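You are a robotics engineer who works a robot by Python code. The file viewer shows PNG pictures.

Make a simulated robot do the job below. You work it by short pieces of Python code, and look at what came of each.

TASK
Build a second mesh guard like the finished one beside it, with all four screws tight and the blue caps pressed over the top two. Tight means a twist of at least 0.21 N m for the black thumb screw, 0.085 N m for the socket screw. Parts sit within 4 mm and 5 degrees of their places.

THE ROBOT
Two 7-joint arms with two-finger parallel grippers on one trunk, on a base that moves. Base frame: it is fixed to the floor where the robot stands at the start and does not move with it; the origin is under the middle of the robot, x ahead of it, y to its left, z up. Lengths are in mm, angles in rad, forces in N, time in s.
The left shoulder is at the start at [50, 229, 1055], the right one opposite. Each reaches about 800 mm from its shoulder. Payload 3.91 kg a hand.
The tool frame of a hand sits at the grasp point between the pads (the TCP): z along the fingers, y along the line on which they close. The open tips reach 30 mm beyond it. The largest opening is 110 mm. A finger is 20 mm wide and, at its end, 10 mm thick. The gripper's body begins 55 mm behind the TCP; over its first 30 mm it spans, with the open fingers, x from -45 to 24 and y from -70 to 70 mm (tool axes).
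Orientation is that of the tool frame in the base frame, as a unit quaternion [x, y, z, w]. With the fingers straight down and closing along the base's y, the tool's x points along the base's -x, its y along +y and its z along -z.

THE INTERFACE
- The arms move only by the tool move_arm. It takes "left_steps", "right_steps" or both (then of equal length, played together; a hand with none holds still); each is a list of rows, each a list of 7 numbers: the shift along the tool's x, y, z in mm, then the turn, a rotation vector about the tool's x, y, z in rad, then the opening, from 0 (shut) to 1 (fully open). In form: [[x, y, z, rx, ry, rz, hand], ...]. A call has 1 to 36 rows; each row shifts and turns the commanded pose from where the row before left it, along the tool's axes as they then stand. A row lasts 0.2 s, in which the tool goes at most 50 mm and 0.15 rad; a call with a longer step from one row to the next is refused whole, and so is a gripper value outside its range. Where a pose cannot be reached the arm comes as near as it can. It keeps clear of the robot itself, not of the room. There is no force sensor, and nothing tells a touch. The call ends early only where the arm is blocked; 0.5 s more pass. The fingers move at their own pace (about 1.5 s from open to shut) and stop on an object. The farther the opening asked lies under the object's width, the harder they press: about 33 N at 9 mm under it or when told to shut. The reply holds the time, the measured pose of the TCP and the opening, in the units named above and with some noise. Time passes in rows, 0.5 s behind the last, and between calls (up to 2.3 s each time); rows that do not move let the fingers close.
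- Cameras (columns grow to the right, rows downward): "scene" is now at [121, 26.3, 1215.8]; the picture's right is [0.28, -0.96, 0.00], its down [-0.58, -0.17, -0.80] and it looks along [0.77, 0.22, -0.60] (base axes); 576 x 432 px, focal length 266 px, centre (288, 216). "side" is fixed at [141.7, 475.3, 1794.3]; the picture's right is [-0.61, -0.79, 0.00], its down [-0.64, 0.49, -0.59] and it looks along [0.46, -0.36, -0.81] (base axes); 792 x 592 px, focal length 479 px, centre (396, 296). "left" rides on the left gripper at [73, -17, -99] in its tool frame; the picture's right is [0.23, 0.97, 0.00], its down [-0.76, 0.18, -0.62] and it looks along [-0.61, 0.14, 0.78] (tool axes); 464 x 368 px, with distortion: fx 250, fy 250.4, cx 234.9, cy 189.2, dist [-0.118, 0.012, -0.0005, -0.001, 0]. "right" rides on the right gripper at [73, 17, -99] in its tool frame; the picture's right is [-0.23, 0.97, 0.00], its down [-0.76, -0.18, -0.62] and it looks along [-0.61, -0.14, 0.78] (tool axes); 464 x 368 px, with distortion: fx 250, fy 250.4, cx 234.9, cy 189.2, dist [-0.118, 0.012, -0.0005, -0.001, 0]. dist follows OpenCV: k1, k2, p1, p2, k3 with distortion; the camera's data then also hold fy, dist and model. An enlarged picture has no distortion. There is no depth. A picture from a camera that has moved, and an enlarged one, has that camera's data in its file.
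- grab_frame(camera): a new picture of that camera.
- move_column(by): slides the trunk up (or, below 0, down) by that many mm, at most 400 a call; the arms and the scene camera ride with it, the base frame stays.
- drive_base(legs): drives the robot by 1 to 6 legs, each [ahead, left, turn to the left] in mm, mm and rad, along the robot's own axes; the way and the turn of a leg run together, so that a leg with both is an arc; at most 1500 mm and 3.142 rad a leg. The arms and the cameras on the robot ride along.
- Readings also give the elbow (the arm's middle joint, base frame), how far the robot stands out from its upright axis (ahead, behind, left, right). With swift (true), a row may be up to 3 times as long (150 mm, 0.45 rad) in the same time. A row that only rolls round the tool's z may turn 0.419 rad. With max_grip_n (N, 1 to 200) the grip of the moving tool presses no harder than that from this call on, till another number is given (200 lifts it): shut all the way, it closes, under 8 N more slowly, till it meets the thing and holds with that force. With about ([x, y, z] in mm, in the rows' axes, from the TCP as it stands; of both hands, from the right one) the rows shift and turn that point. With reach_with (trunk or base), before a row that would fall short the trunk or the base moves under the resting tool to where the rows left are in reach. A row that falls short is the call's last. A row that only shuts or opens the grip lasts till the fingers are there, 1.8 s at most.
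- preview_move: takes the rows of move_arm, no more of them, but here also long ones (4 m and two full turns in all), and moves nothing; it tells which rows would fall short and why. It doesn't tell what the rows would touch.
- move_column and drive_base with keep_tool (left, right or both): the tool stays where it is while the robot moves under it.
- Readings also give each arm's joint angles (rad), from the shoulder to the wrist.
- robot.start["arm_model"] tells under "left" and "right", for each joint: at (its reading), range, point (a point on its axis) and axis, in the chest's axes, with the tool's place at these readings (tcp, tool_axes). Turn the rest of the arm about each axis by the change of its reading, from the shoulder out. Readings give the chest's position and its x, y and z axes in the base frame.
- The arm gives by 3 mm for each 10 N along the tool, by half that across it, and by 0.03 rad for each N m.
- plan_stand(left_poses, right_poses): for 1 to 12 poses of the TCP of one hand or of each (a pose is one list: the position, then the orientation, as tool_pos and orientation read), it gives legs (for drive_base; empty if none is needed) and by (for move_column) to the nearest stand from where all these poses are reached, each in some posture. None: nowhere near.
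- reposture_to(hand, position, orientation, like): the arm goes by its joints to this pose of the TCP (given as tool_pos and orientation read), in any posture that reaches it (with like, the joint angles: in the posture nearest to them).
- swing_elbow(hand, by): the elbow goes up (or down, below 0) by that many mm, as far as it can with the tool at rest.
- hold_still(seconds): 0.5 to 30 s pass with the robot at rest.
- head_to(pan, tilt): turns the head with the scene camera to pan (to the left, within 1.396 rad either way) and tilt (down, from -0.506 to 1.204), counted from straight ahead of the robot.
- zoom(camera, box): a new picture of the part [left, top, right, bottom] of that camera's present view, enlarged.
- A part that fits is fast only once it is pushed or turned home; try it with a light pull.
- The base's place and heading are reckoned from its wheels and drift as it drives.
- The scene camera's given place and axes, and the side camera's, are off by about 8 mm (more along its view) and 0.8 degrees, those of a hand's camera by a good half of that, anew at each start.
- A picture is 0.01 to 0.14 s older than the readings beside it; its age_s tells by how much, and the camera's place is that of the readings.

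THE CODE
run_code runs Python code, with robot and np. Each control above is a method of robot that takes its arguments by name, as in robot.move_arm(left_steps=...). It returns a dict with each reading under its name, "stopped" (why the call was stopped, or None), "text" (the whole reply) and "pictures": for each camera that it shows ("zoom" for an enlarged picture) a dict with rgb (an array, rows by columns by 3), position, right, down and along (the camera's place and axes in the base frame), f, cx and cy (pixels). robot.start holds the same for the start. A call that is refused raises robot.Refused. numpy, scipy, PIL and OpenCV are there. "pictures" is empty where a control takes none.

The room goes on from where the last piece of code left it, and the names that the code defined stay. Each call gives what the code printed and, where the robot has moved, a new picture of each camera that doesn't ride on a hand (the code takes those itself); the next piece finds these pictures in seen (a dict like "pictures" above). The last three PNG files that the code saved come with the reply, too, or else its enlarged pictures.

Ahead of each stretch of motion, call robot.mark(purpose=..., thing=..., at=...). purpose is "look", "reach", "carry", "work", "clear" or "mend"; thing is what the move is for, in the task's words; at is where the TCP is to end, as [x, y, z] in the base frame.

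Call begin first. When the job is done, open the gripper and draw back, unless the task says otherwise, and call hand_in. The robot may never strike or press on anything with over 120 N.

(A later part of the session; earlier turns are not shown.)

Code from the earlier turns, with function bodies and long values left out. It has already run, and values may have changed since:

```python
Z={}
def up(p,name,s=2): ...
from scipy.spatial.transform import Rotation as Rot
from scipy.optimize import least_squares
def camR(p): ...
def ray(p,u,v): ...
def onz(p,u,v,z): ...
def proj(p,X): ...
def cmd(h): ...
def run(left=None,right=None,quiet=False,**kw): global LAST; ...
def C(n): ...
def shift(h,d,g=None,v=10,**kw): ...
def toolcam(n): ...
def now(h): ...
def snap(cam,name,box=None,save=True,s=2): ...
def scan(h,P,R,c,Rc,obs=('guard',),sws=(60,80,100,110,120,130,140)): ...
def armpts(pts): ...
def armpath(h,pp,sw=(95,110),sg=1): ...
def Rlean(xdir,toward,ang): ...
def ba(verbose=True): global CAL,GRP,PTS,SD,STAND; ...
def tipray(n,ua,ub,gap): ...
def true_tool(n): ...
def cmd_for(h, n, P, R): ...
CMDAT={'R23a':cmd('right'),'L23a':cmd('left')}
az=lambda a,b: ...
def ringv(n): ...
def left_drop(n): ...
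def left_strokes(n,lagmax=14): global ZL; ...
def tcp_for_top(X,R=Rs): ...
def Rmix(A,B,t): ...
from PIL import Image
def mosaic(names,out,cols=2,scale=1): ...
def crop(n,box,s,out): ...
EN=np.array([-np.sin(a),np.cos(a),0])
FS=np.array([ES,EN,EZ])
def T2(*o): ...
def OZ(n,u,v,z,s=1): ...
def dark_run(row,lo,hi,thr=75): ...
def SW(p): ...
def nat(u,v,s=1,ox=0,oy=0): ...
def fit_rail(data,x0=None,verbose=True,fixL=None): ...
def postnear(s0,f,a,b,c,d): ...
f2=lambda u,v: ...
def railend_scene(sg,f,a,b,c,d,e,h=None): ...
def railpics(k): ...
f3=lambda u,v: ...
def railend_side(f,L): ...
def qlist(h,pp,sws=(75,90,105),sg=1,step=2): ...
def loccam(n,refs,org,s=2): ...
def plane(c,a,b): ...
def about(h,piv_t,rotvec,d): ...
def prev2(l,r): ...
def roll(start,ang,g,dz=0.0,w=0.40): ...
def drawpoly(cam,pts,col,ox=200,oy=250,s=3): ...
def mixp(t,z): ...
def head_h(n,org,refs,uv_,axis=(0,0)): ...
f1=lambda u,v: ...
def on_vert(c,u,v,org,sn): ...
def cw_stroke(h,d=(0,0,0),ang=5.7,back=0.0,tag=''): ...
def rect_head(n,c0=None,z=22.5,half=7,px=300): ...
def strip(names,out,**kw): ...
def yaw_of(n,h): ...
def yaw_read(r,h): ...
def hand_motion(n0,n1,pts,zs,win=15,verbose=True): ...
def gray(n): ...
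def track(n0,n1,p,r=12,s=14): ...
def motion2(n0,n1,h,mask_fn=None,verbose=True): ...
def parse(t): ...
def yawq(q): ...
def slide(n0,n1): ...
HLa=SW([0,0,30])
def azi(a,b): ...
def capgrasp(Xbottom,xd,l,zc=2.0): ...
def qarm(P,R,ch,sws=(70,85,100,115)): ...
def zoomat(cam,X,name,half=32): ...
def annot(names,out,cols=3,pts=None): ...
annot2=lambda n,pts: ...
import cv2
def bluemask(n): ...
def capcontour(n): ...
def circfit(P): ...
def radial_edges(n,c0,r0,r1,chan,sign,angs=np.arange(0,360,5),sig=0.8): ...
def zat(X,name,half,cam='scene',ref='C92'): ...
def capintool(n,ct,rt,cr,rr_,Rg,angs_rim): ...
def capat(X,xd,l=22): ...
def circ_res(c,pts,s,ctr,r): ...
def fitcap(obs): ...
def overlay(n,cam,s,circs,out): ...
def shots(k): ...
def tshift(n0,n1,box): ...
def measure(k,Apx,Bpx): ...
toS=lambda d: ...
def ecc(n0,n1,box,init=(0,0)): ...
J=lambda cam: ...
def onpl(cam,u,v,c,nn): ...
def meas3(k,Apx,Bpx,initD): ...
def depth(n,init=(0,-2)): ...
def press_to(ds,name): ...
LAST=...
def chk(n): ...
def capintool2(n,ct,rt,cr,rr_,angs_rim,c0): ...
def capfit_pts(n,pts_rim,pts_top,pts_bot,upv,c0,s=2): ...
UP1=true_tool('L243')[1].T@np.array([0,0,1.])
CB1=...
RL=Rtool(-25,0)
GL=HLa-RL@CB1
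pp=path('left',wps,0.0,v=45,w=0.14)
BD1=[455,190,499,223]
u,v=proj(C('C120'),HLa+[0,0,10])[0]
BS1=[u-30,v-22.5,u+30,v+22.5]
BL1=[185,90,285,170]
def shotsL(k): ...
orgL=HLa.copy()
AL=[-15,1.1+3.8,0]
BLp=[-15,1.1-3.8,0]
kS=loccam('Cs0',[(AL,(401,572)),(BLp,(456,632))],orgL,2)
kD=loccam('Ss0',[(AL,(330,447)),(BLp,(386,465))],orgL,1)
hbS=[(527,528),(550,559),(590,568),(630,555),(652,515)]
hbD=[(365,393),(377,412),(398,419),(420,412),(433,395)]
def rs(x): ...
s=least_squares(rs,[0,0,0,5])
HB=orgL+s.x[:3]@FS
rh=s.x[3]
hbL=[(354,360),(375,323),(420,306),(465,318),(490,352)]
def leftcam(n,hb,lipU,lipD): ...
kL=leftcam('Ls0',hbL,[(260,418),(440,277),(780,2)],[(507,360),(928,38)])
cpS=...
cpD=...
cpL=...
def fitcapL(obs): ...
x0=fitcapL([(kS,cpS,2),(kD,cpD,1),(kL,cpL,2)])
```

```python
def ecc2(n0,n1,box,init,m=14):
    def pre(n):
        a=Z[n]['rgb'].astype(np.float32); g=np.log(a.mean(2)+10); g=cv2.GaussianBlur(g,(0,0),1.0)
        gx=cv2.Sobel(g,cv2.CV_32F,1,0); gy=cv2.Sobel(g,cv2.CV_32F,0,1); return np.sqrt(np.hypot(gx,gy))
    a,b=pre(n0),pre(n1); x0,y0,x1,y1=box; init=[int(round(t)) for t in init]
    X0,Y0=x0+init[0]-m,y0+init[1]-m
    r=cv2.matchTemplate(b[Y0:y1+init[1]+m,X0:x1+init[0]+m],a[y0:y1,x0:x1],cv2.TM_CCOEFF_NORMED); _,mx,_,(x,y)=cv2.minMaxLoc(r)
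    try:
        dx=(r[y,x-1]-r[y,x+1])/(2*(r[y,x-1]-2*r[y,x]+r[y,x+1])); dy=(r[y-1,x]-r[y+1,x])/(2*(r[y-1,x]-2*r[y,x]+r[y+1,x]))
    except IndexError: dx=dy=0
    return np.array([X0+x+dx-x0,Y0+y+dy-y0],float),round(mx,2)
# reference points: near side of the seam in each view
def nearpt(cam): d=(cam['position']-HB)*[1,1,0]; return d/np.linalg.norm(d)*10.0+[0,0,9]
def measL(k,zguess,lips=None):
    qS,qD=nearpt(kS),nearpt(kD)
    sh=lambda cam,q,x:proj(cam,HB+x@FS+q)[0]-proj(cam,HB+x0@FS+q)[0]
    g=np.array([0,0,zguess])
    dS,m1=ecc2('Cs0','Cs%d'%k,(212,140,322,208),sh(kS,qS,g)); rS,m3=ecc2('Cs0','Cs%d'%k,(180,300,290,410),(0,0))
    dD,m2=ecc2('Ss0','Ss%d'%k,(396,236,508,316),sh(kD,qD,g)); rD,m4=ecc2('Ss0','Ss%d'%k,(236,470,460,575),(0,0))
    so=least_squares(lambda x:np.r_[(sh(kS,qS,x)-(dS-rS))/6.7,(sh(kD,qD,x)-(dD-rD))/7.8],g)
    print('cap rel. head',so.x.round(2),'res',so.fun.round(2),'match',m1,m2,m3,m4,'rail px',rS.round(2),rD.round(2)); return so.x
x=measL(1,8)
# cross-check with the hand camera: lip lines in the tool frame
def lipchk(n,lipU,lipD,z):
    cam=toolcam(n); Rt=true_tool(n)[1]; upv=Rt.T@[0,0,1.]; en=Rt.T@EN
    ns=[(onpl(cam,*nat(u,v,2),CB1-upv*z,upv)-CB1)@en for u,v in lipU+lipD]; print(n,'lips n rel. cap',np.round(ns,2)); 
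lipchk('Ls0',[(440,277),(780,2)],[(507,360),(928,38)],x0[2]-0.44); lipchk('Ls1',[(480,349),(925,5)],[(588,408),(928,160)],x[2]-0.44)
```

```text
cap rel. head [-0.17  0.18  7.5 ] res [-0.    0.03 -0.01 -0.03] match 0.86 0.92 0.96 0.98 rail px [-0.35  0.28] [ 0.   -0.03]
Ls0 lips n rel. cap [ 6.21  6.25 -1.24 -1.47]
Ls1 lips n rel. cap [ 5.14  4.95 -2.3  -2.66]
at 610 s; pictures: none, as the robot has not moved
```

```python
robot.mark(purpose='work',thing='blue cap',at=[float(x) for x in GL])
P,R=cmd('left')
run(left=[(P-[0,0,d],R,0.0) for d in (1.2,2.6,4.0,5.0)])
shotsL(2); x=measL(2,2.5)
```

```text
left P [ 640.62 -142.49 1072.59] err [-0.47 -0.32  0.61] rot err mrad [-2.   -3.82 -0.55] gap 22.8 q [ 1.75  0.46 -1.53  1.92 -1.38  1.63  1.23] elb [651.0, 160.9, 1240.4]
by readings [0.17 0.41 1.61] tilt [ 0.02 -0.33] cmd [0.  0.9 1. ]
cap rel. head [0.36 0.82 2.8 ] res [-0.    0.02 -0.01 -0.02] match 0.82 0.9 0.93 0.98 rail px [-0.51  0.52] [ 0.02 -0.01]
at 611 s; pictures: scene, side, a.png, Ls2.png, Ss2.png
```

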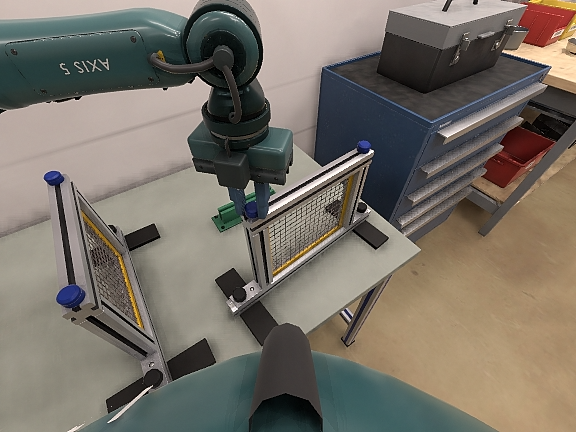

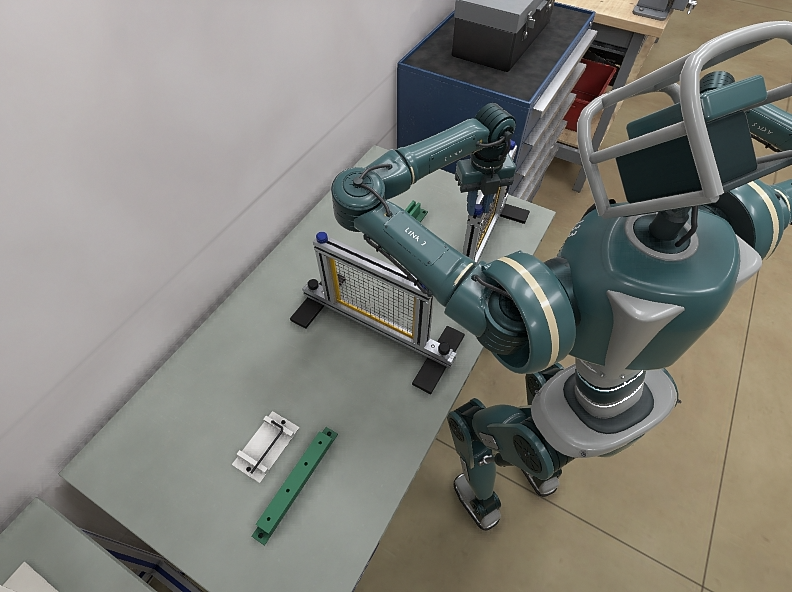

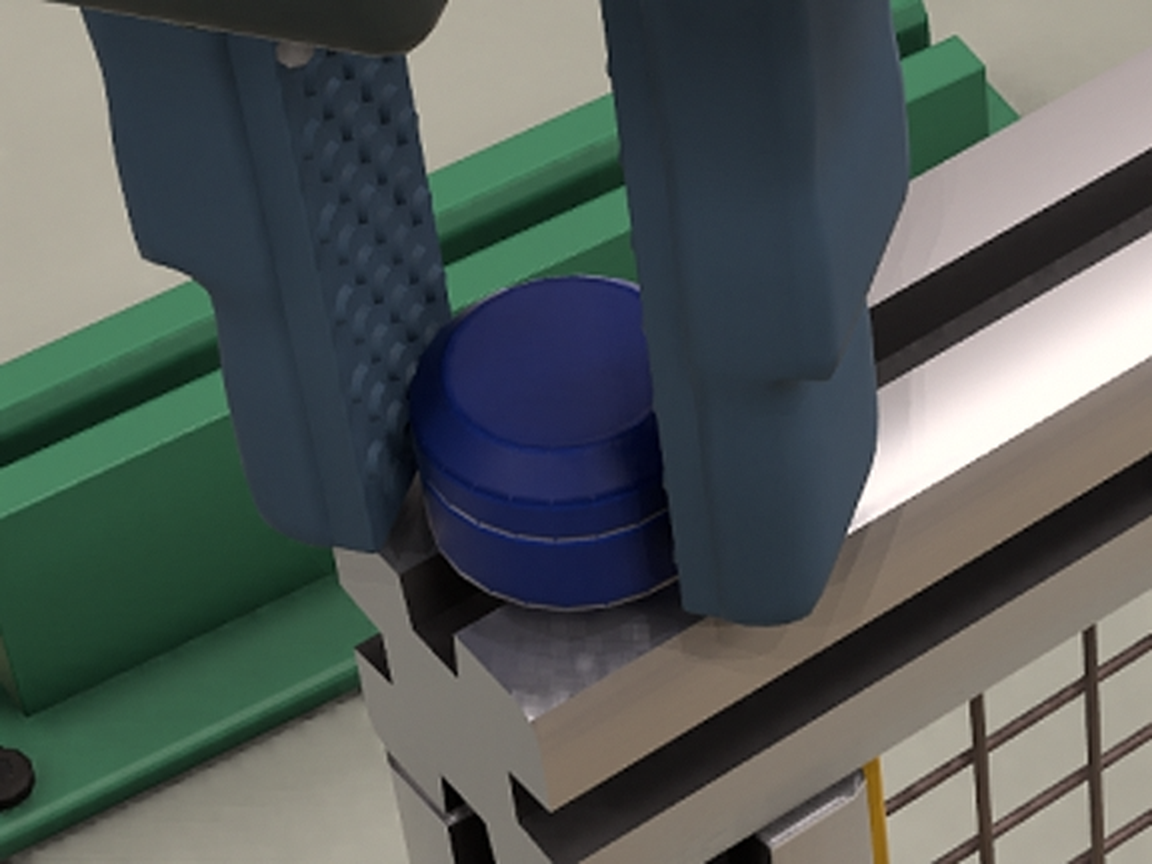

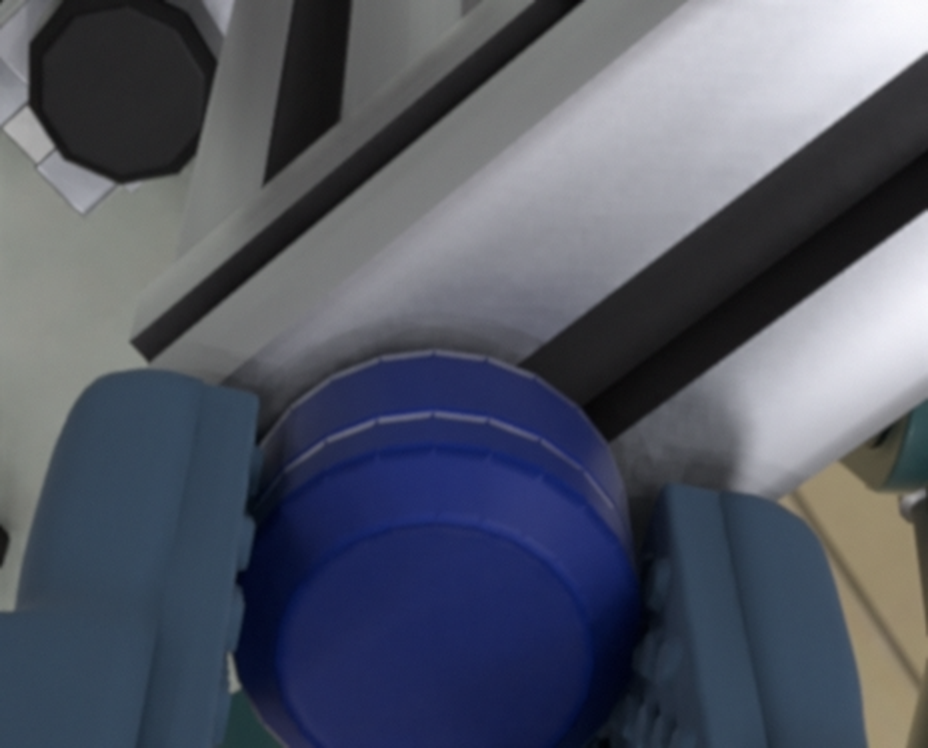

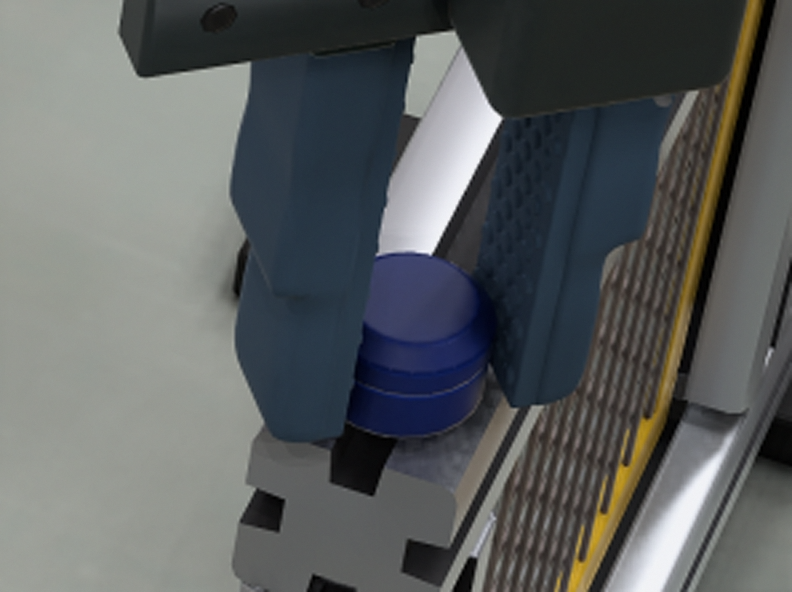

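```python
P,R=cmd('left')
PrL=P+np.array([-0.2,-0.45,1.3-x[2]])@FS
run(left=[(P+(PrL-P)*0.6,R,0.0),(PrL,R,0.0)]+[(PrL-[0,0,d],R,0.0) for d in (2,4,4)])
shotsL(3); measL(3,1)
run(left=[(PrL-[0,0,d],R,0.0) for d in (6.5,9,10.5,10.5,10.5)])
shotsL(4); measL(4,0.5)
```

```text
left P [ 640.95 -143.85 1071.6 ] err [ 0.35 -1.64  5.12] rot err mrad [-1.84 -6.42  0.47] gap 22.8 q [ 1.74  0.46 -1.53  1.92 -1.39  1.62  1.23] elb [649.4, 164.1, 1241.1]
by readings [1.57 0.14 0.63] tilt [-0.05 -0.47] cmd [-0.2   0.45 -4.5 ]
cap rel. head [0.57 0.6  0.92] res [-0.    0.05 -0.01 -0.05] match 0.78 0.87 0.93 0.98 rail px [-0.22  0.47] [0.08 0.04]
left P [ 641.85 -143.8  1070.82] err [ 1.25 -1.59 10.83] rot err mrad [ -7.63 -14.71   2.78] gap 22.8 q [ 1.74  0.46 -1.53  1.93 -1.4   1.62  1.24] elb [651.2, 162.0, 1240.0]
by readings [ 2.22  1.11 -0.15] tilt [-0.56 -0.73] cmd [ -0.2    0.45 -11.  ]
cap rel. head [0.76 0.99 0.27] res [-0.    0.04 -0.01 -0.04] match 0.76 0.88 0.93 0.97 rail px [ 0.84 -0.78] [0.16 0.1 ]
at 614 s; pictures: scene, side, a.png, Ls4.png, Ss4.png
```

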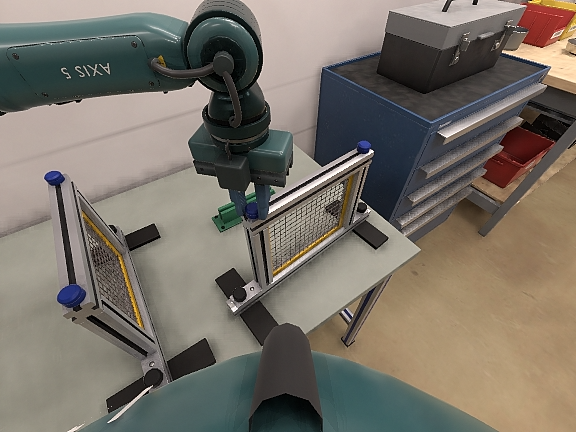

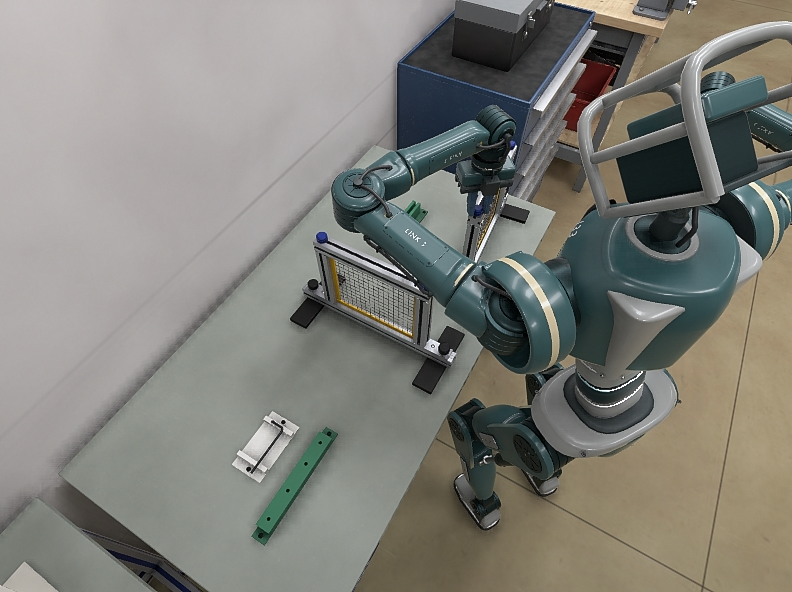

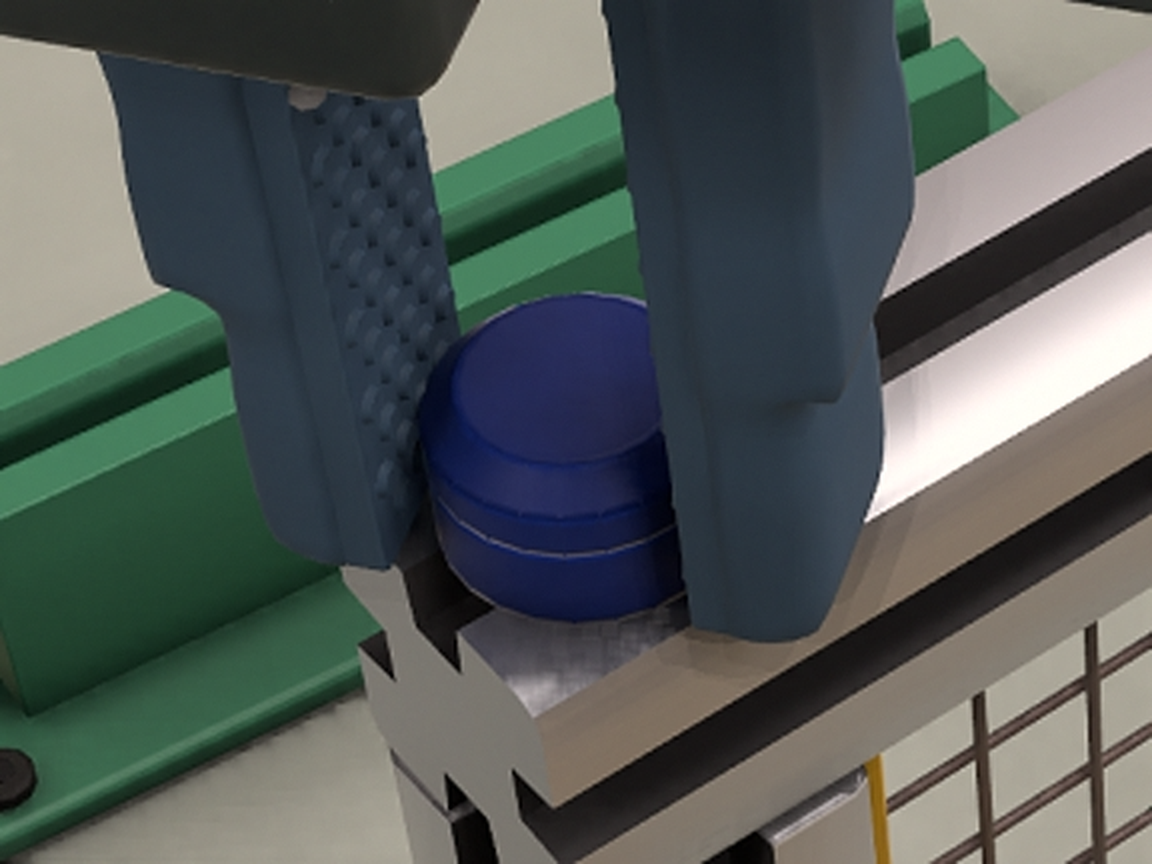

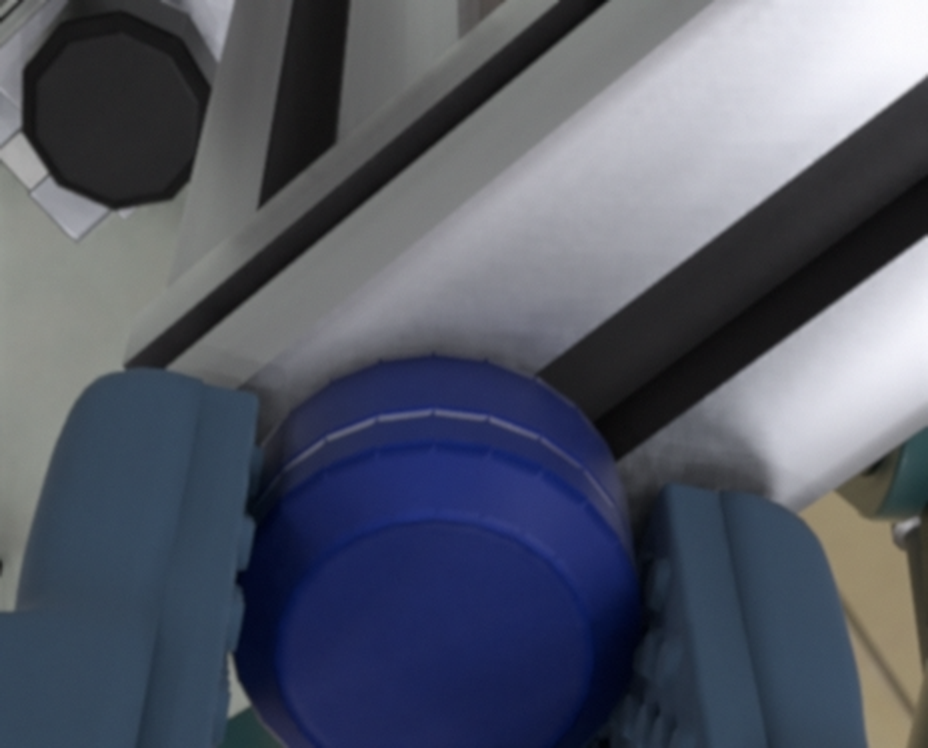

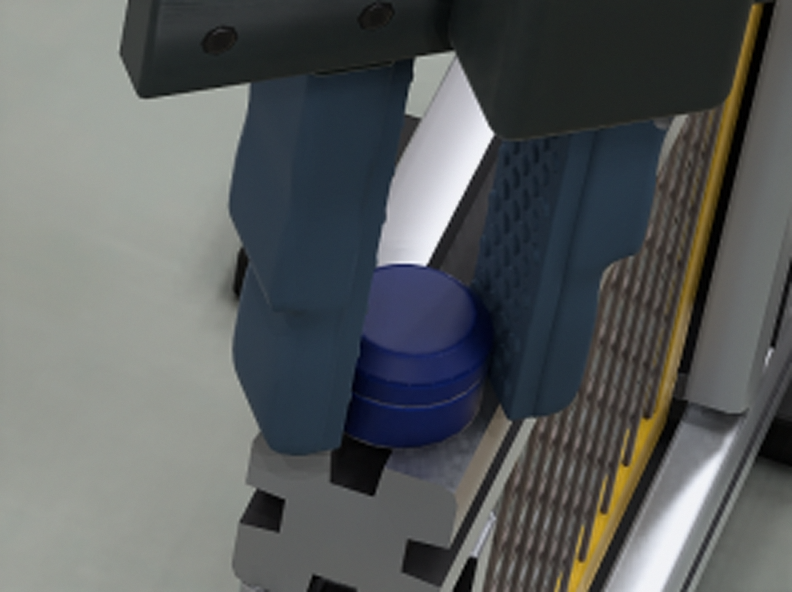

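```python
PhL=PrL-[0,0,1.0]
run(left=[(PrL-[0,0,d],R,0.0) for d in (8,5,3,1.8,1.5,1.5)],quiet=True)
shotsL(5); measL(5,0.5)
Q=cmd('left')[0]
run(left=[(Q,R,0.265)]*3)
shotsL(6); measL(6,0.8)
```

```text
by readings [ 1.73 -1.04 -0.48] tilt [-0.17 -0.58] cmd [-0.2   0.45 -2.  ]
cap rel. head [0.65 0.96 0.4 ] res [-0.    0.05 -0.01 -0.05] match 0.77 0.89 0.93 0.97 rail px [-0.9  1. ] [0.17 0.11]
left P [ 639.21 -142.5  1070.75] err [-1.39 -0.29  1.76] rot err mrad [-1.43  0.94  1.73] gap 28.7 q [ 1.74  0.46 -1.53  1.92 -1.39  1.63  1.24] elb [651.2, 162.0, 1240.0]
by readings [-0.57 -0.96 -0.24] tilt [ 0.17 -0.11] cmd [-0.2   0.45 -2.  ]
cap rel. head [ 0.76  0.96 -0.23] res [-0.    0.06 -0.02 -0.06] match 0.77 0.87 0.92 0.96 rail px [-0.29  0.33] [0.13 0.08]
at 616 s; pictures: scene, side, a.png, Ls6.png, Ss6.png
```

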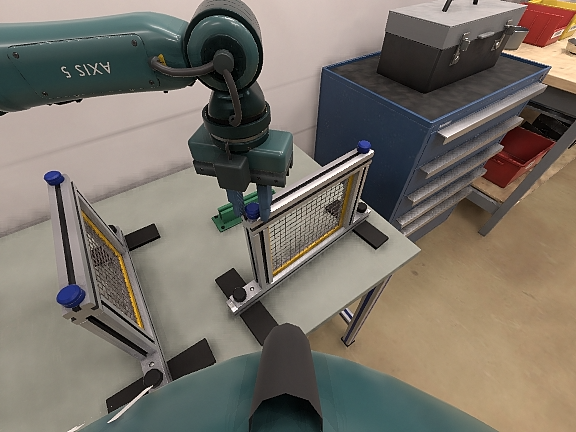

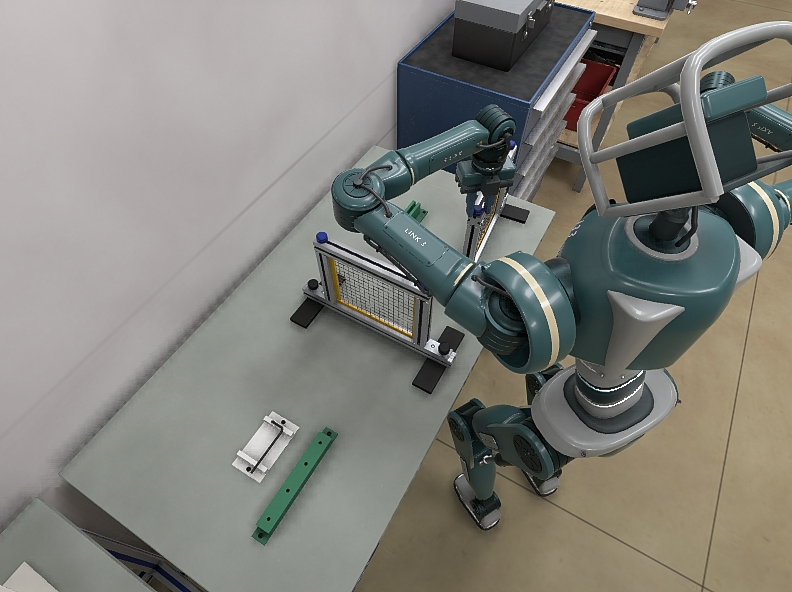

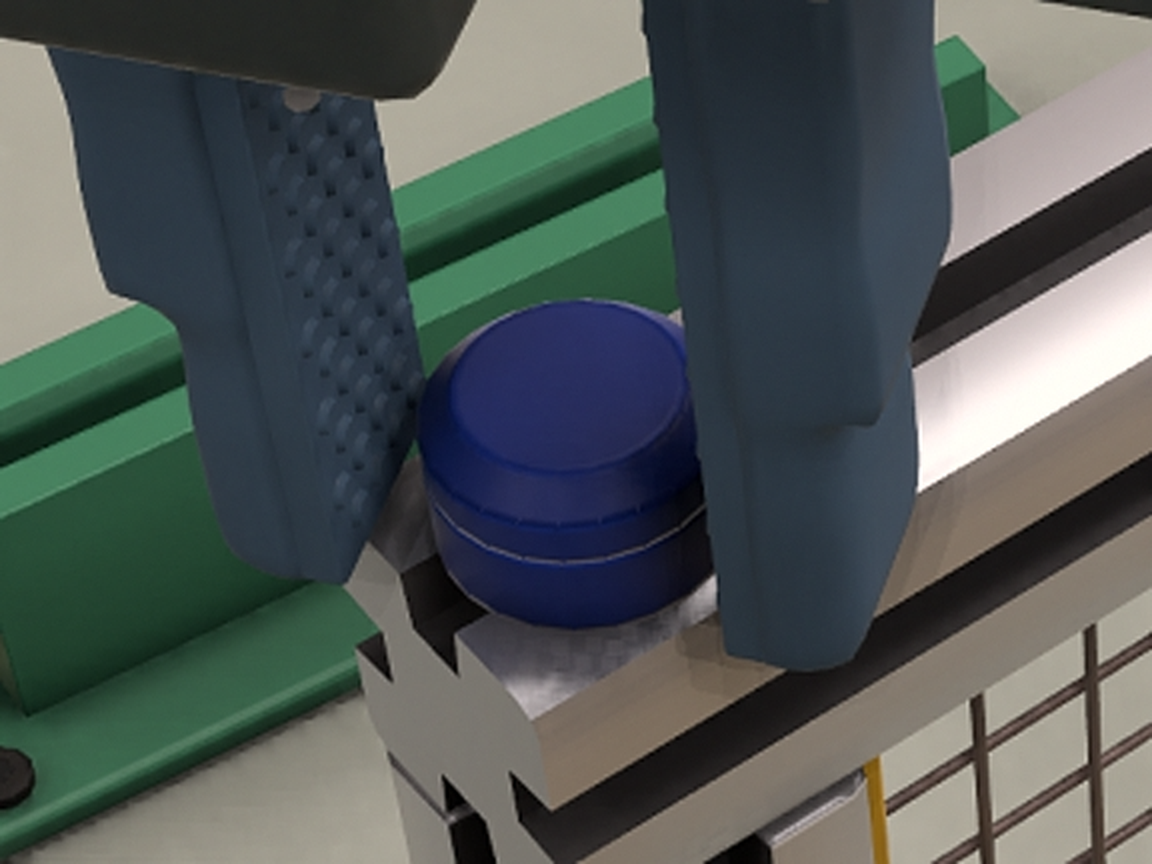

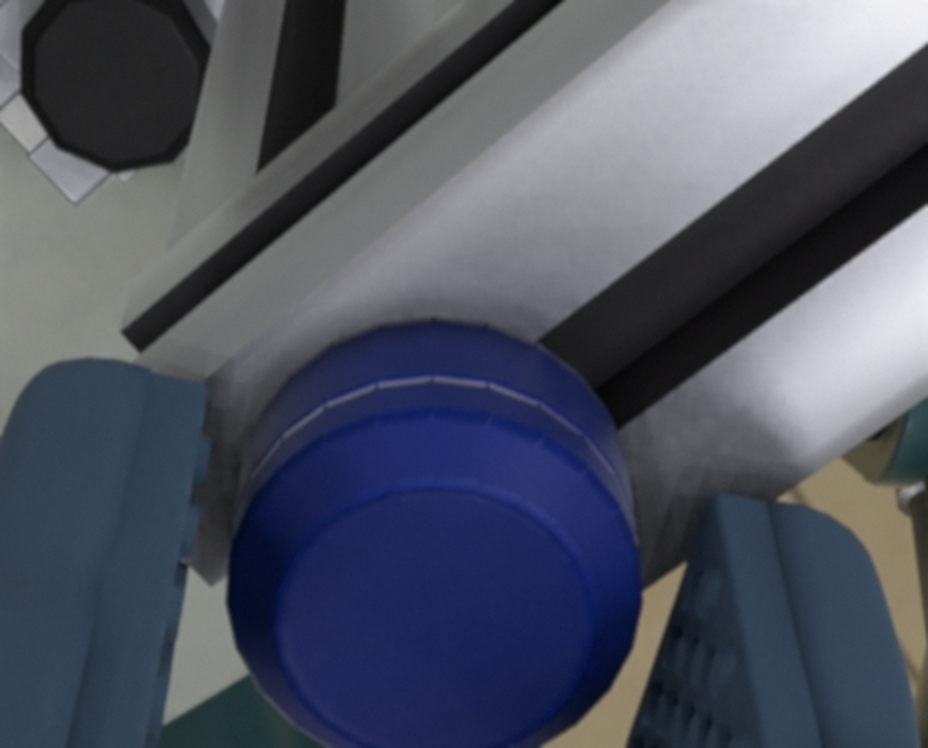

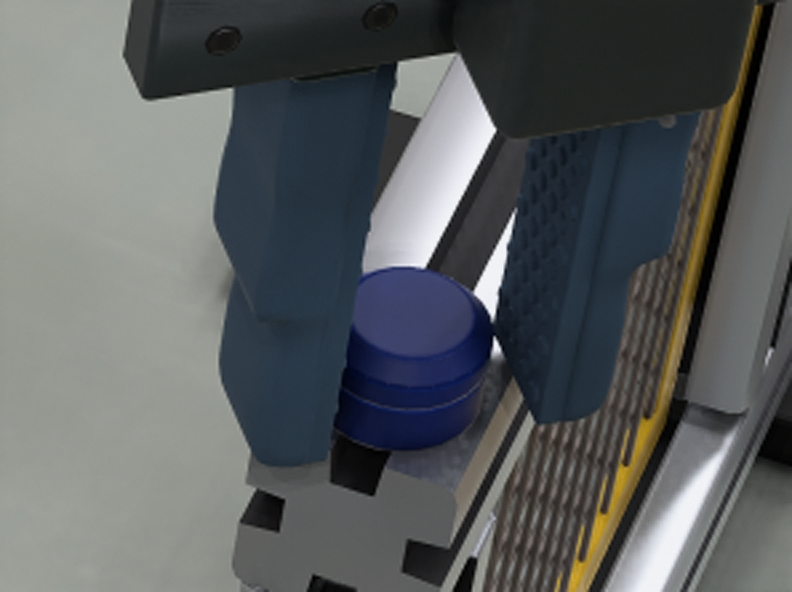

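```python
k2S=loccam('Cs6',[(AL,(401,573)),(BLp,(456,633))],orgL,2)
c6S={'top':[(453,390),(478,440),(520,465),(570,472),(620,463),(665,435),(686,385),(665,330),(625,306),(580,299),(520,308),(472,340)],'bot':[(440,555),(470,598),(520,621),(575,628),(630,620),(680,595),(708,565)]}
c6D={'top':[(362,275),(400,267),(445,281),(471,315),(450,346),(405,358),(362,345)],'bot':[(337,430),(365,445),(400,450),(440,443),(470,422)]}
for free in (0,1):
    def rs(x):
        c=orgL+x[:3]@FS; H=x[3] if free else 14.74; r=[]
        for cam,p,s in [(k2S,c6S,2),(kD,c6D,1)]: r+=circ_res(cam,p['top'],s,c+[0,0,H],8.9)+circ_res(cam,p['bot'],s,c,11.84)
        return np.array(r)
    so=least_squares(rs,[0,0,0,14.74]); print('cap rel. rail frame',so.x,np.abs(so.fun).max())
print('head base',FS@(HB-orgL))
snap('scene','C121',save=False); zat(HLa+[0,0,4],'C122',18,ref='C121'); up(Z['C122'],'a.png',2)
a=Z['Ss6']['rgb'][240:500,230:580]; Image.fromarray(a).resize((1400,1040),Image.BICUBIC).save('b.png')
a=Z['Ss5']['rgb'][240:500,230:580]; Image.fromarray(a).resize((1400,1040),Image.BICUBIC).save('c.png')
```

```text
Cs6 shift mm [-0.05 -0.72] res mm 0.08
cap rel. rail frame [-0.01  1.46 -0.73 14.74] 0.6462307937118847
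cap rel. rail frame [-0.02  1.46 -0.64 14.62] 0.601138549829896
head base [-0.68  0.14 -0.44]
at 616 s; pictures: a.png, b.png, c.png
```

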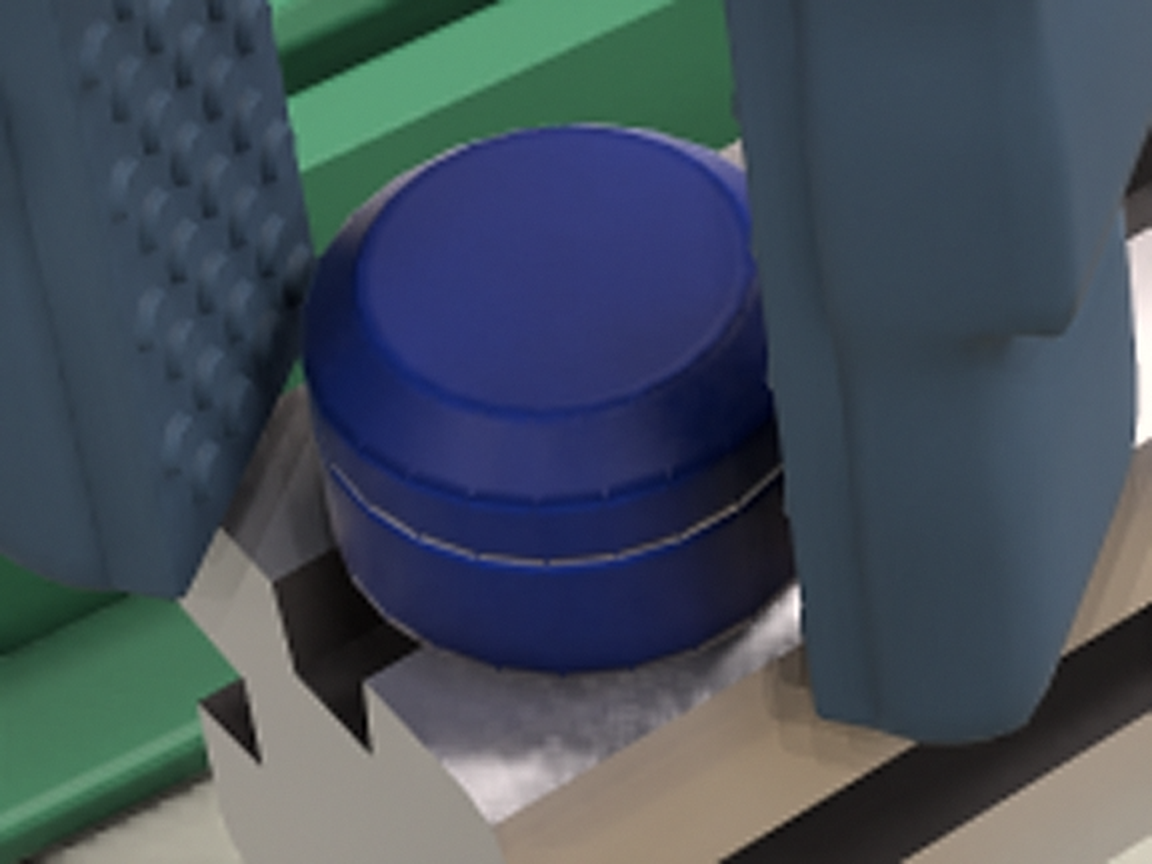

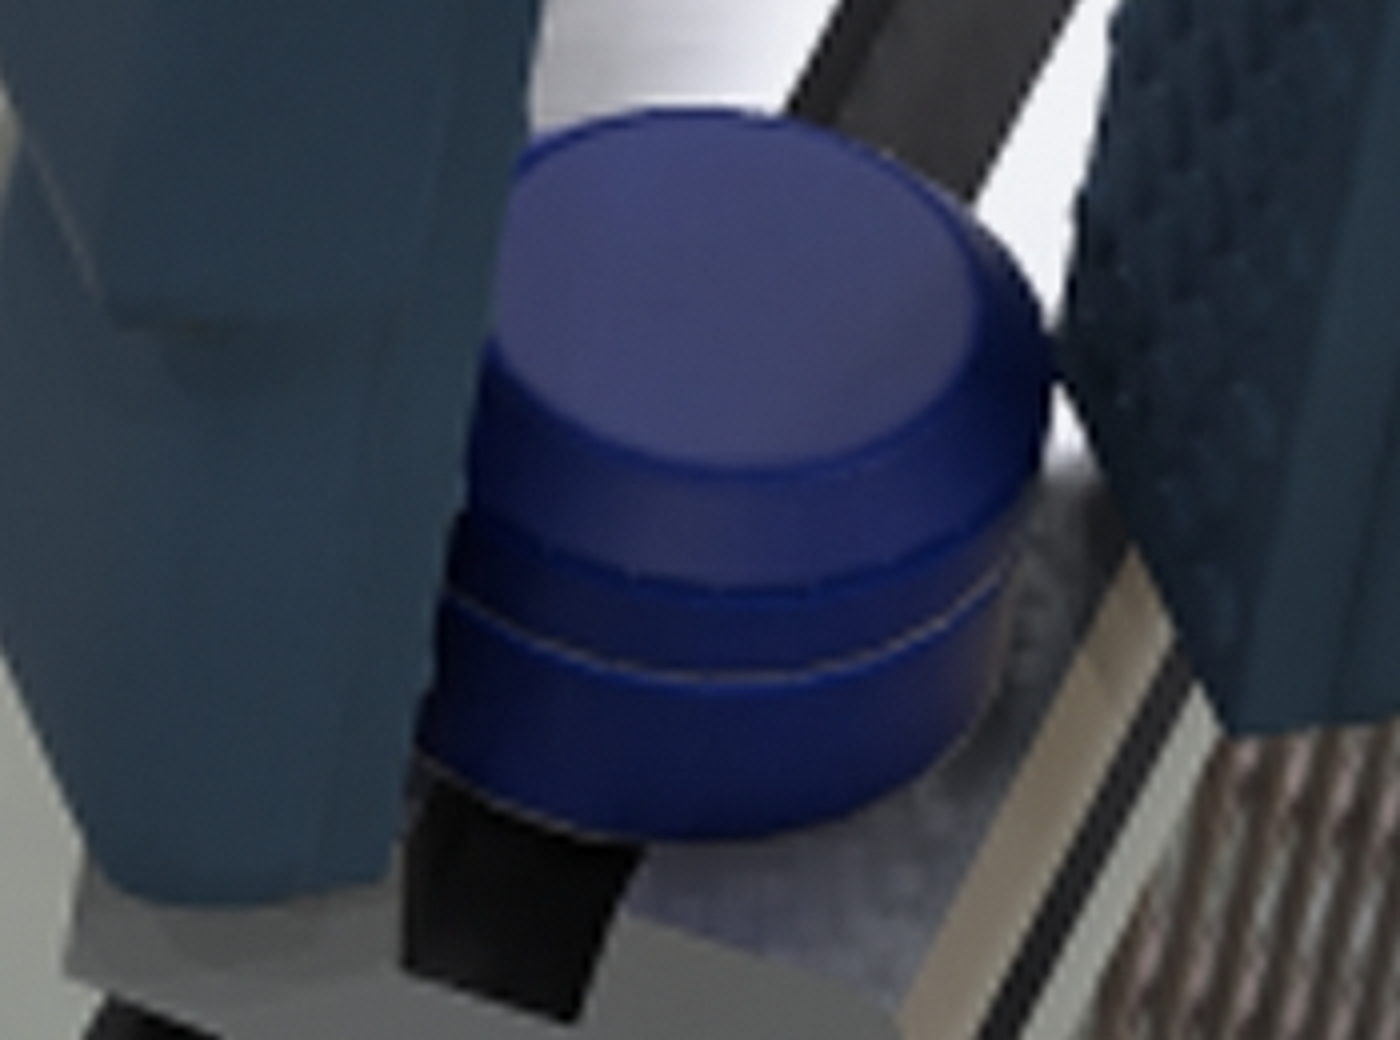

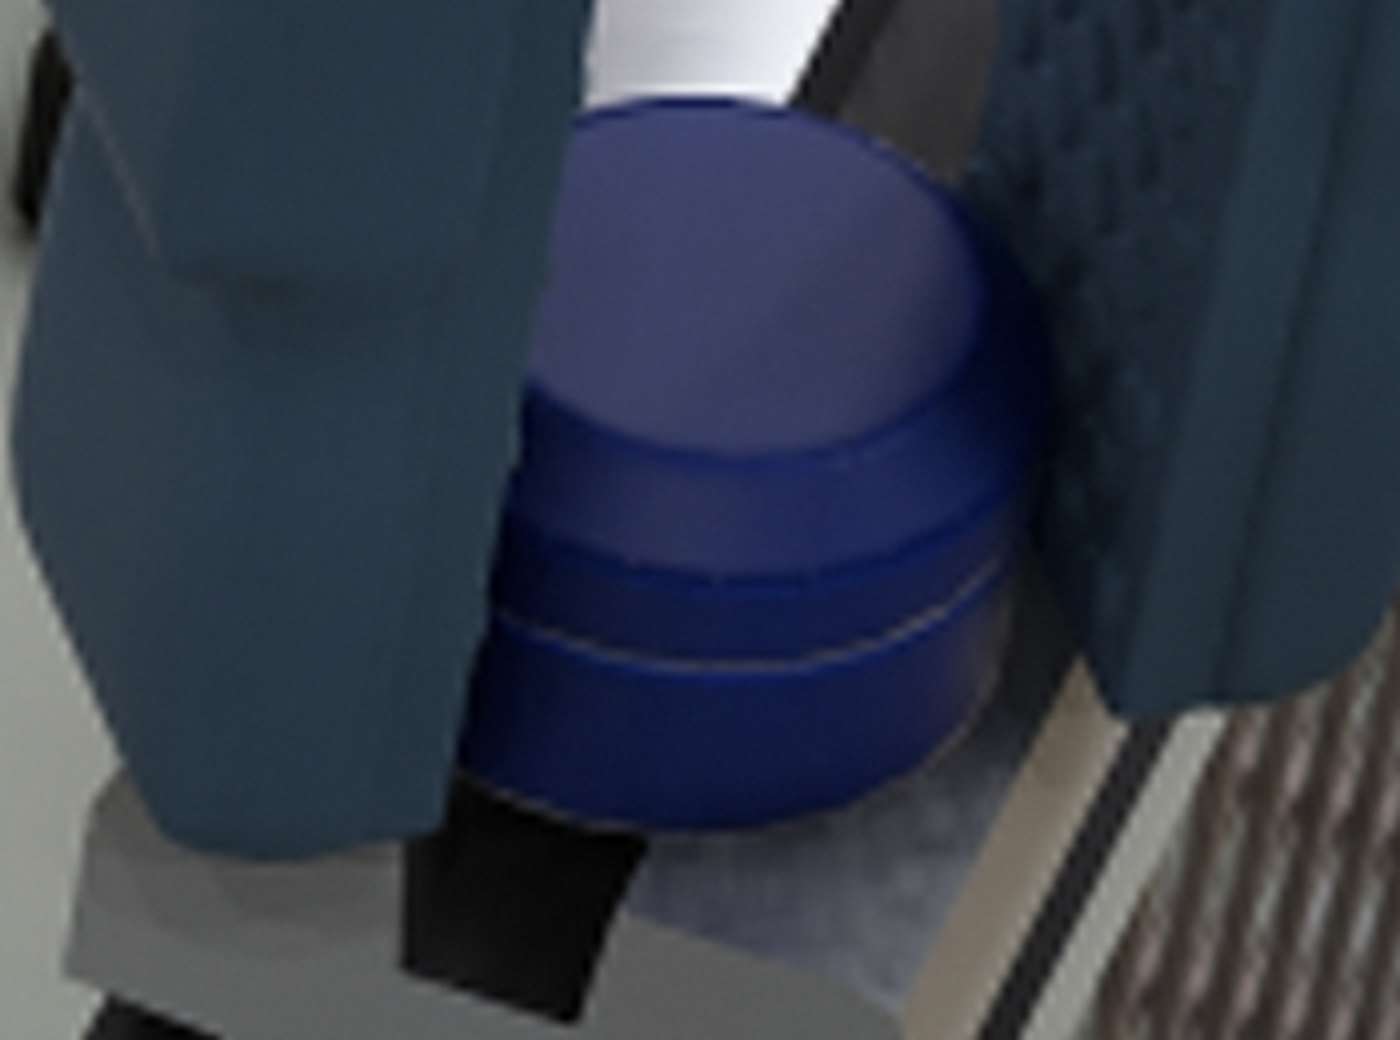

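```python
Rt=RL; cb=HB+x0@FS
for cam,(u,v),s,y in [(kS,(359,413),2,-11.6),(kS,(678,473),2,11.6),(kD,(544,322),1,11.6),(kD,(372,349),1,-11.6)]:
    o,d=ray(cam,*nat(u,v,s)); o=Rt.T@(o-cb); d=Rt.T@d
    print('y plane',o+d*(y-o[1])/d[1],'x plane',o+d*(-10.8-o[0])/d[0])
print('hand px 3->4',ecc2('Ss3','Ss4',(350,2+14,400,45),(0,0),m=12) if False else '')
for k in (2,3,4,5,6): 
    a=Z['Ss%d'%k]['rgb']; print(k,ecc2('Ss4','Ss%d'%k,(196,28,244,60),(0,0),m=13 if k!=2 else 27)[0].round(2), 'cap in hand cam',(ecc2('Ls2','Ls%d'%k,(150,195,290,270),(0,0),m=20)[0]*2).round(1))
```

```text
y plane [-12.76 -11.6   -4.12] x plane [-10.8  -12.66  -1.78]
y plane [-9.95 11.6  -0.45] x plane [-10.8   11.97  -1.47]
y plane [-13.63  11.6   -4.32] x plane [-10.8   13.05  -1.33]
y plane [-10.94 -11.6   -1.63] x plane [-10.8  -11.53  -1.48]
hand px 3->4 
2 [ -0.88 -21.99] cap in hand cam [-0. -0.]
3 [ 0.9  -9.06] cap in hand cam [-0.1 -0. ]
4 [0.   0.02] cap in hand cam [-0.2 -1.9]
5 [-1.01 -4.56] cap in hand cam [-0.2 -1.1]
6 [3.82 0.14] cap in hand cam [ -0.5 -35.4]
at 616 s; pictures: none, as the robot has not moved
```

```python
Q,R=cmd('left')
def chkL(n,ref='Ss6'):
    snap('side',n,BD1,save=False)
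    print(n,'cap px',ecc2(ref,n,(372,345,480,455),(0,0))[0].round(2),'rail',ecc2(ref,n,(236,470,460,575),(0,0))[0].round(2),'hand',ecc2(ref,n,(196,28,248,60),(0,0),m=20)[0].round(2),'gap',LAST['left_finger_gap'])
run(left=[(Q,R,0.0)]*5,max_grip_n=6,quiet=True); chkL('Sp0')
run(left=[(Q+[0,0,d],R,0.0) for d in (0.6,1.1,1.1)],quiet=True); chkL('Sp1')
run(left=[(Q+[0,0,d],R,0.0) for d in (1.9,1.9,1.9)]); chkL('Sp2')
mosaic(['Sp0','Sp2'],'m.png',2)
```

```text
Sp0 cap px [-0.06 -0.02] rail [-0.01  0.01] hand [-4.12 -0.97] gap 23.6
Sp1 cap px [-0.11 -0.07] rail [-0.01 -0.  ] hand [-4.28 -2.03] gap 23.6
left P [ 639.67 -142.3  1070.82] err [-0.93 -0.1  -0.07] rot err mrad [-0.09  0.29  2.25] gap 23.6 q [ 1.74  0.46 -1.53  1.92 -1.39  1.63  1.24] elb [650.1, 161.2, 1240.5]
Sp2 cap px [0.08 0.03] rail [0.01 0.01] hand [-2.78 -2.21] gap 23.6
at 619 s; pictures: scene, side, m.png
```

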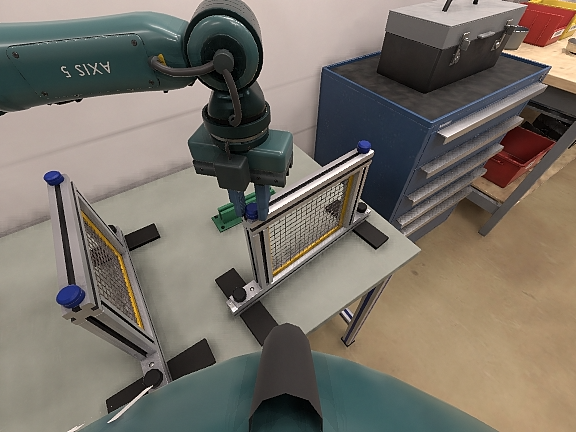

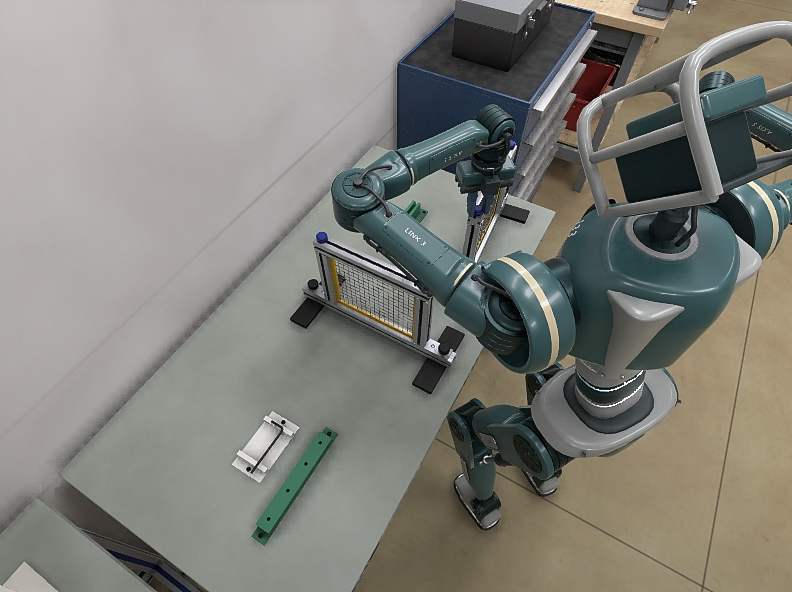

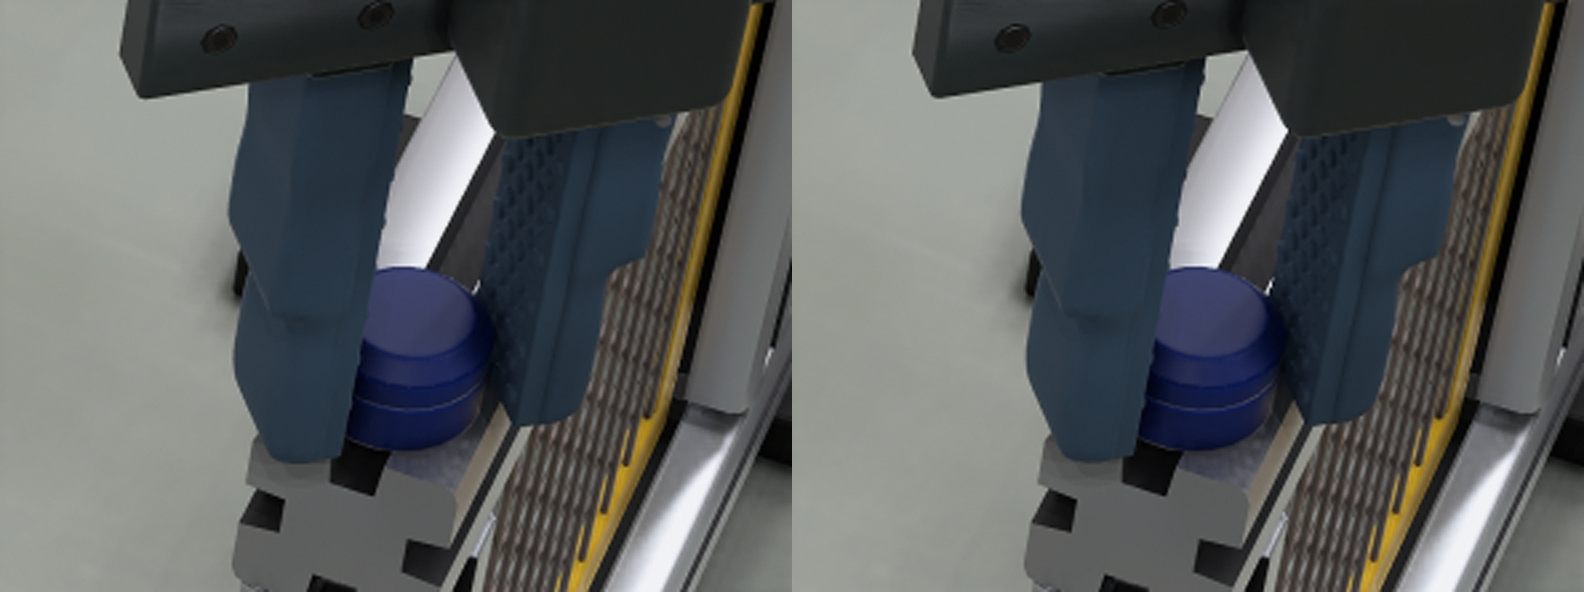

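```python
snap('left','Lp2',BL1,save=False)
run(left=[(Q+[0,0,d],R,0.0) for d in (2.5,3.0,3.0,3.0)]); chkL('Sp3')
snap('left','Lp3',BL1,save=False)
print('cap in hand cam',ecc2('Lp2','Lp3',(150,180,290,255),(0,0))[0]*2,'far thumb screw',ecc2('Lp2','Lp3',(16,16,100,100),(0,0))[0]*2)
mosaic(['Lp2','Lp3'],'m.png',2,1.5)
```

```text
left P [ 640.82 -143.47 1073.26] err [ 0.22 -1.26  1.27] rot err mrad [0.05 0.78 1.9 ] gap 23.5 q [ 1.74  0.45 -1.52  1.92 -1.38  1.63  1.23] elb [652.0, 164.2, 1241.2]
Sp3 cap px [  4.79 -13.52] rail [0.03 0.03] hand [  2.6  -18.84] gap 23.5
cap in hand cam [-0.39 -0.45] far thumb screw [ 1.2  -7.13]
at 620 s; pictures: scene, side, m.png
```

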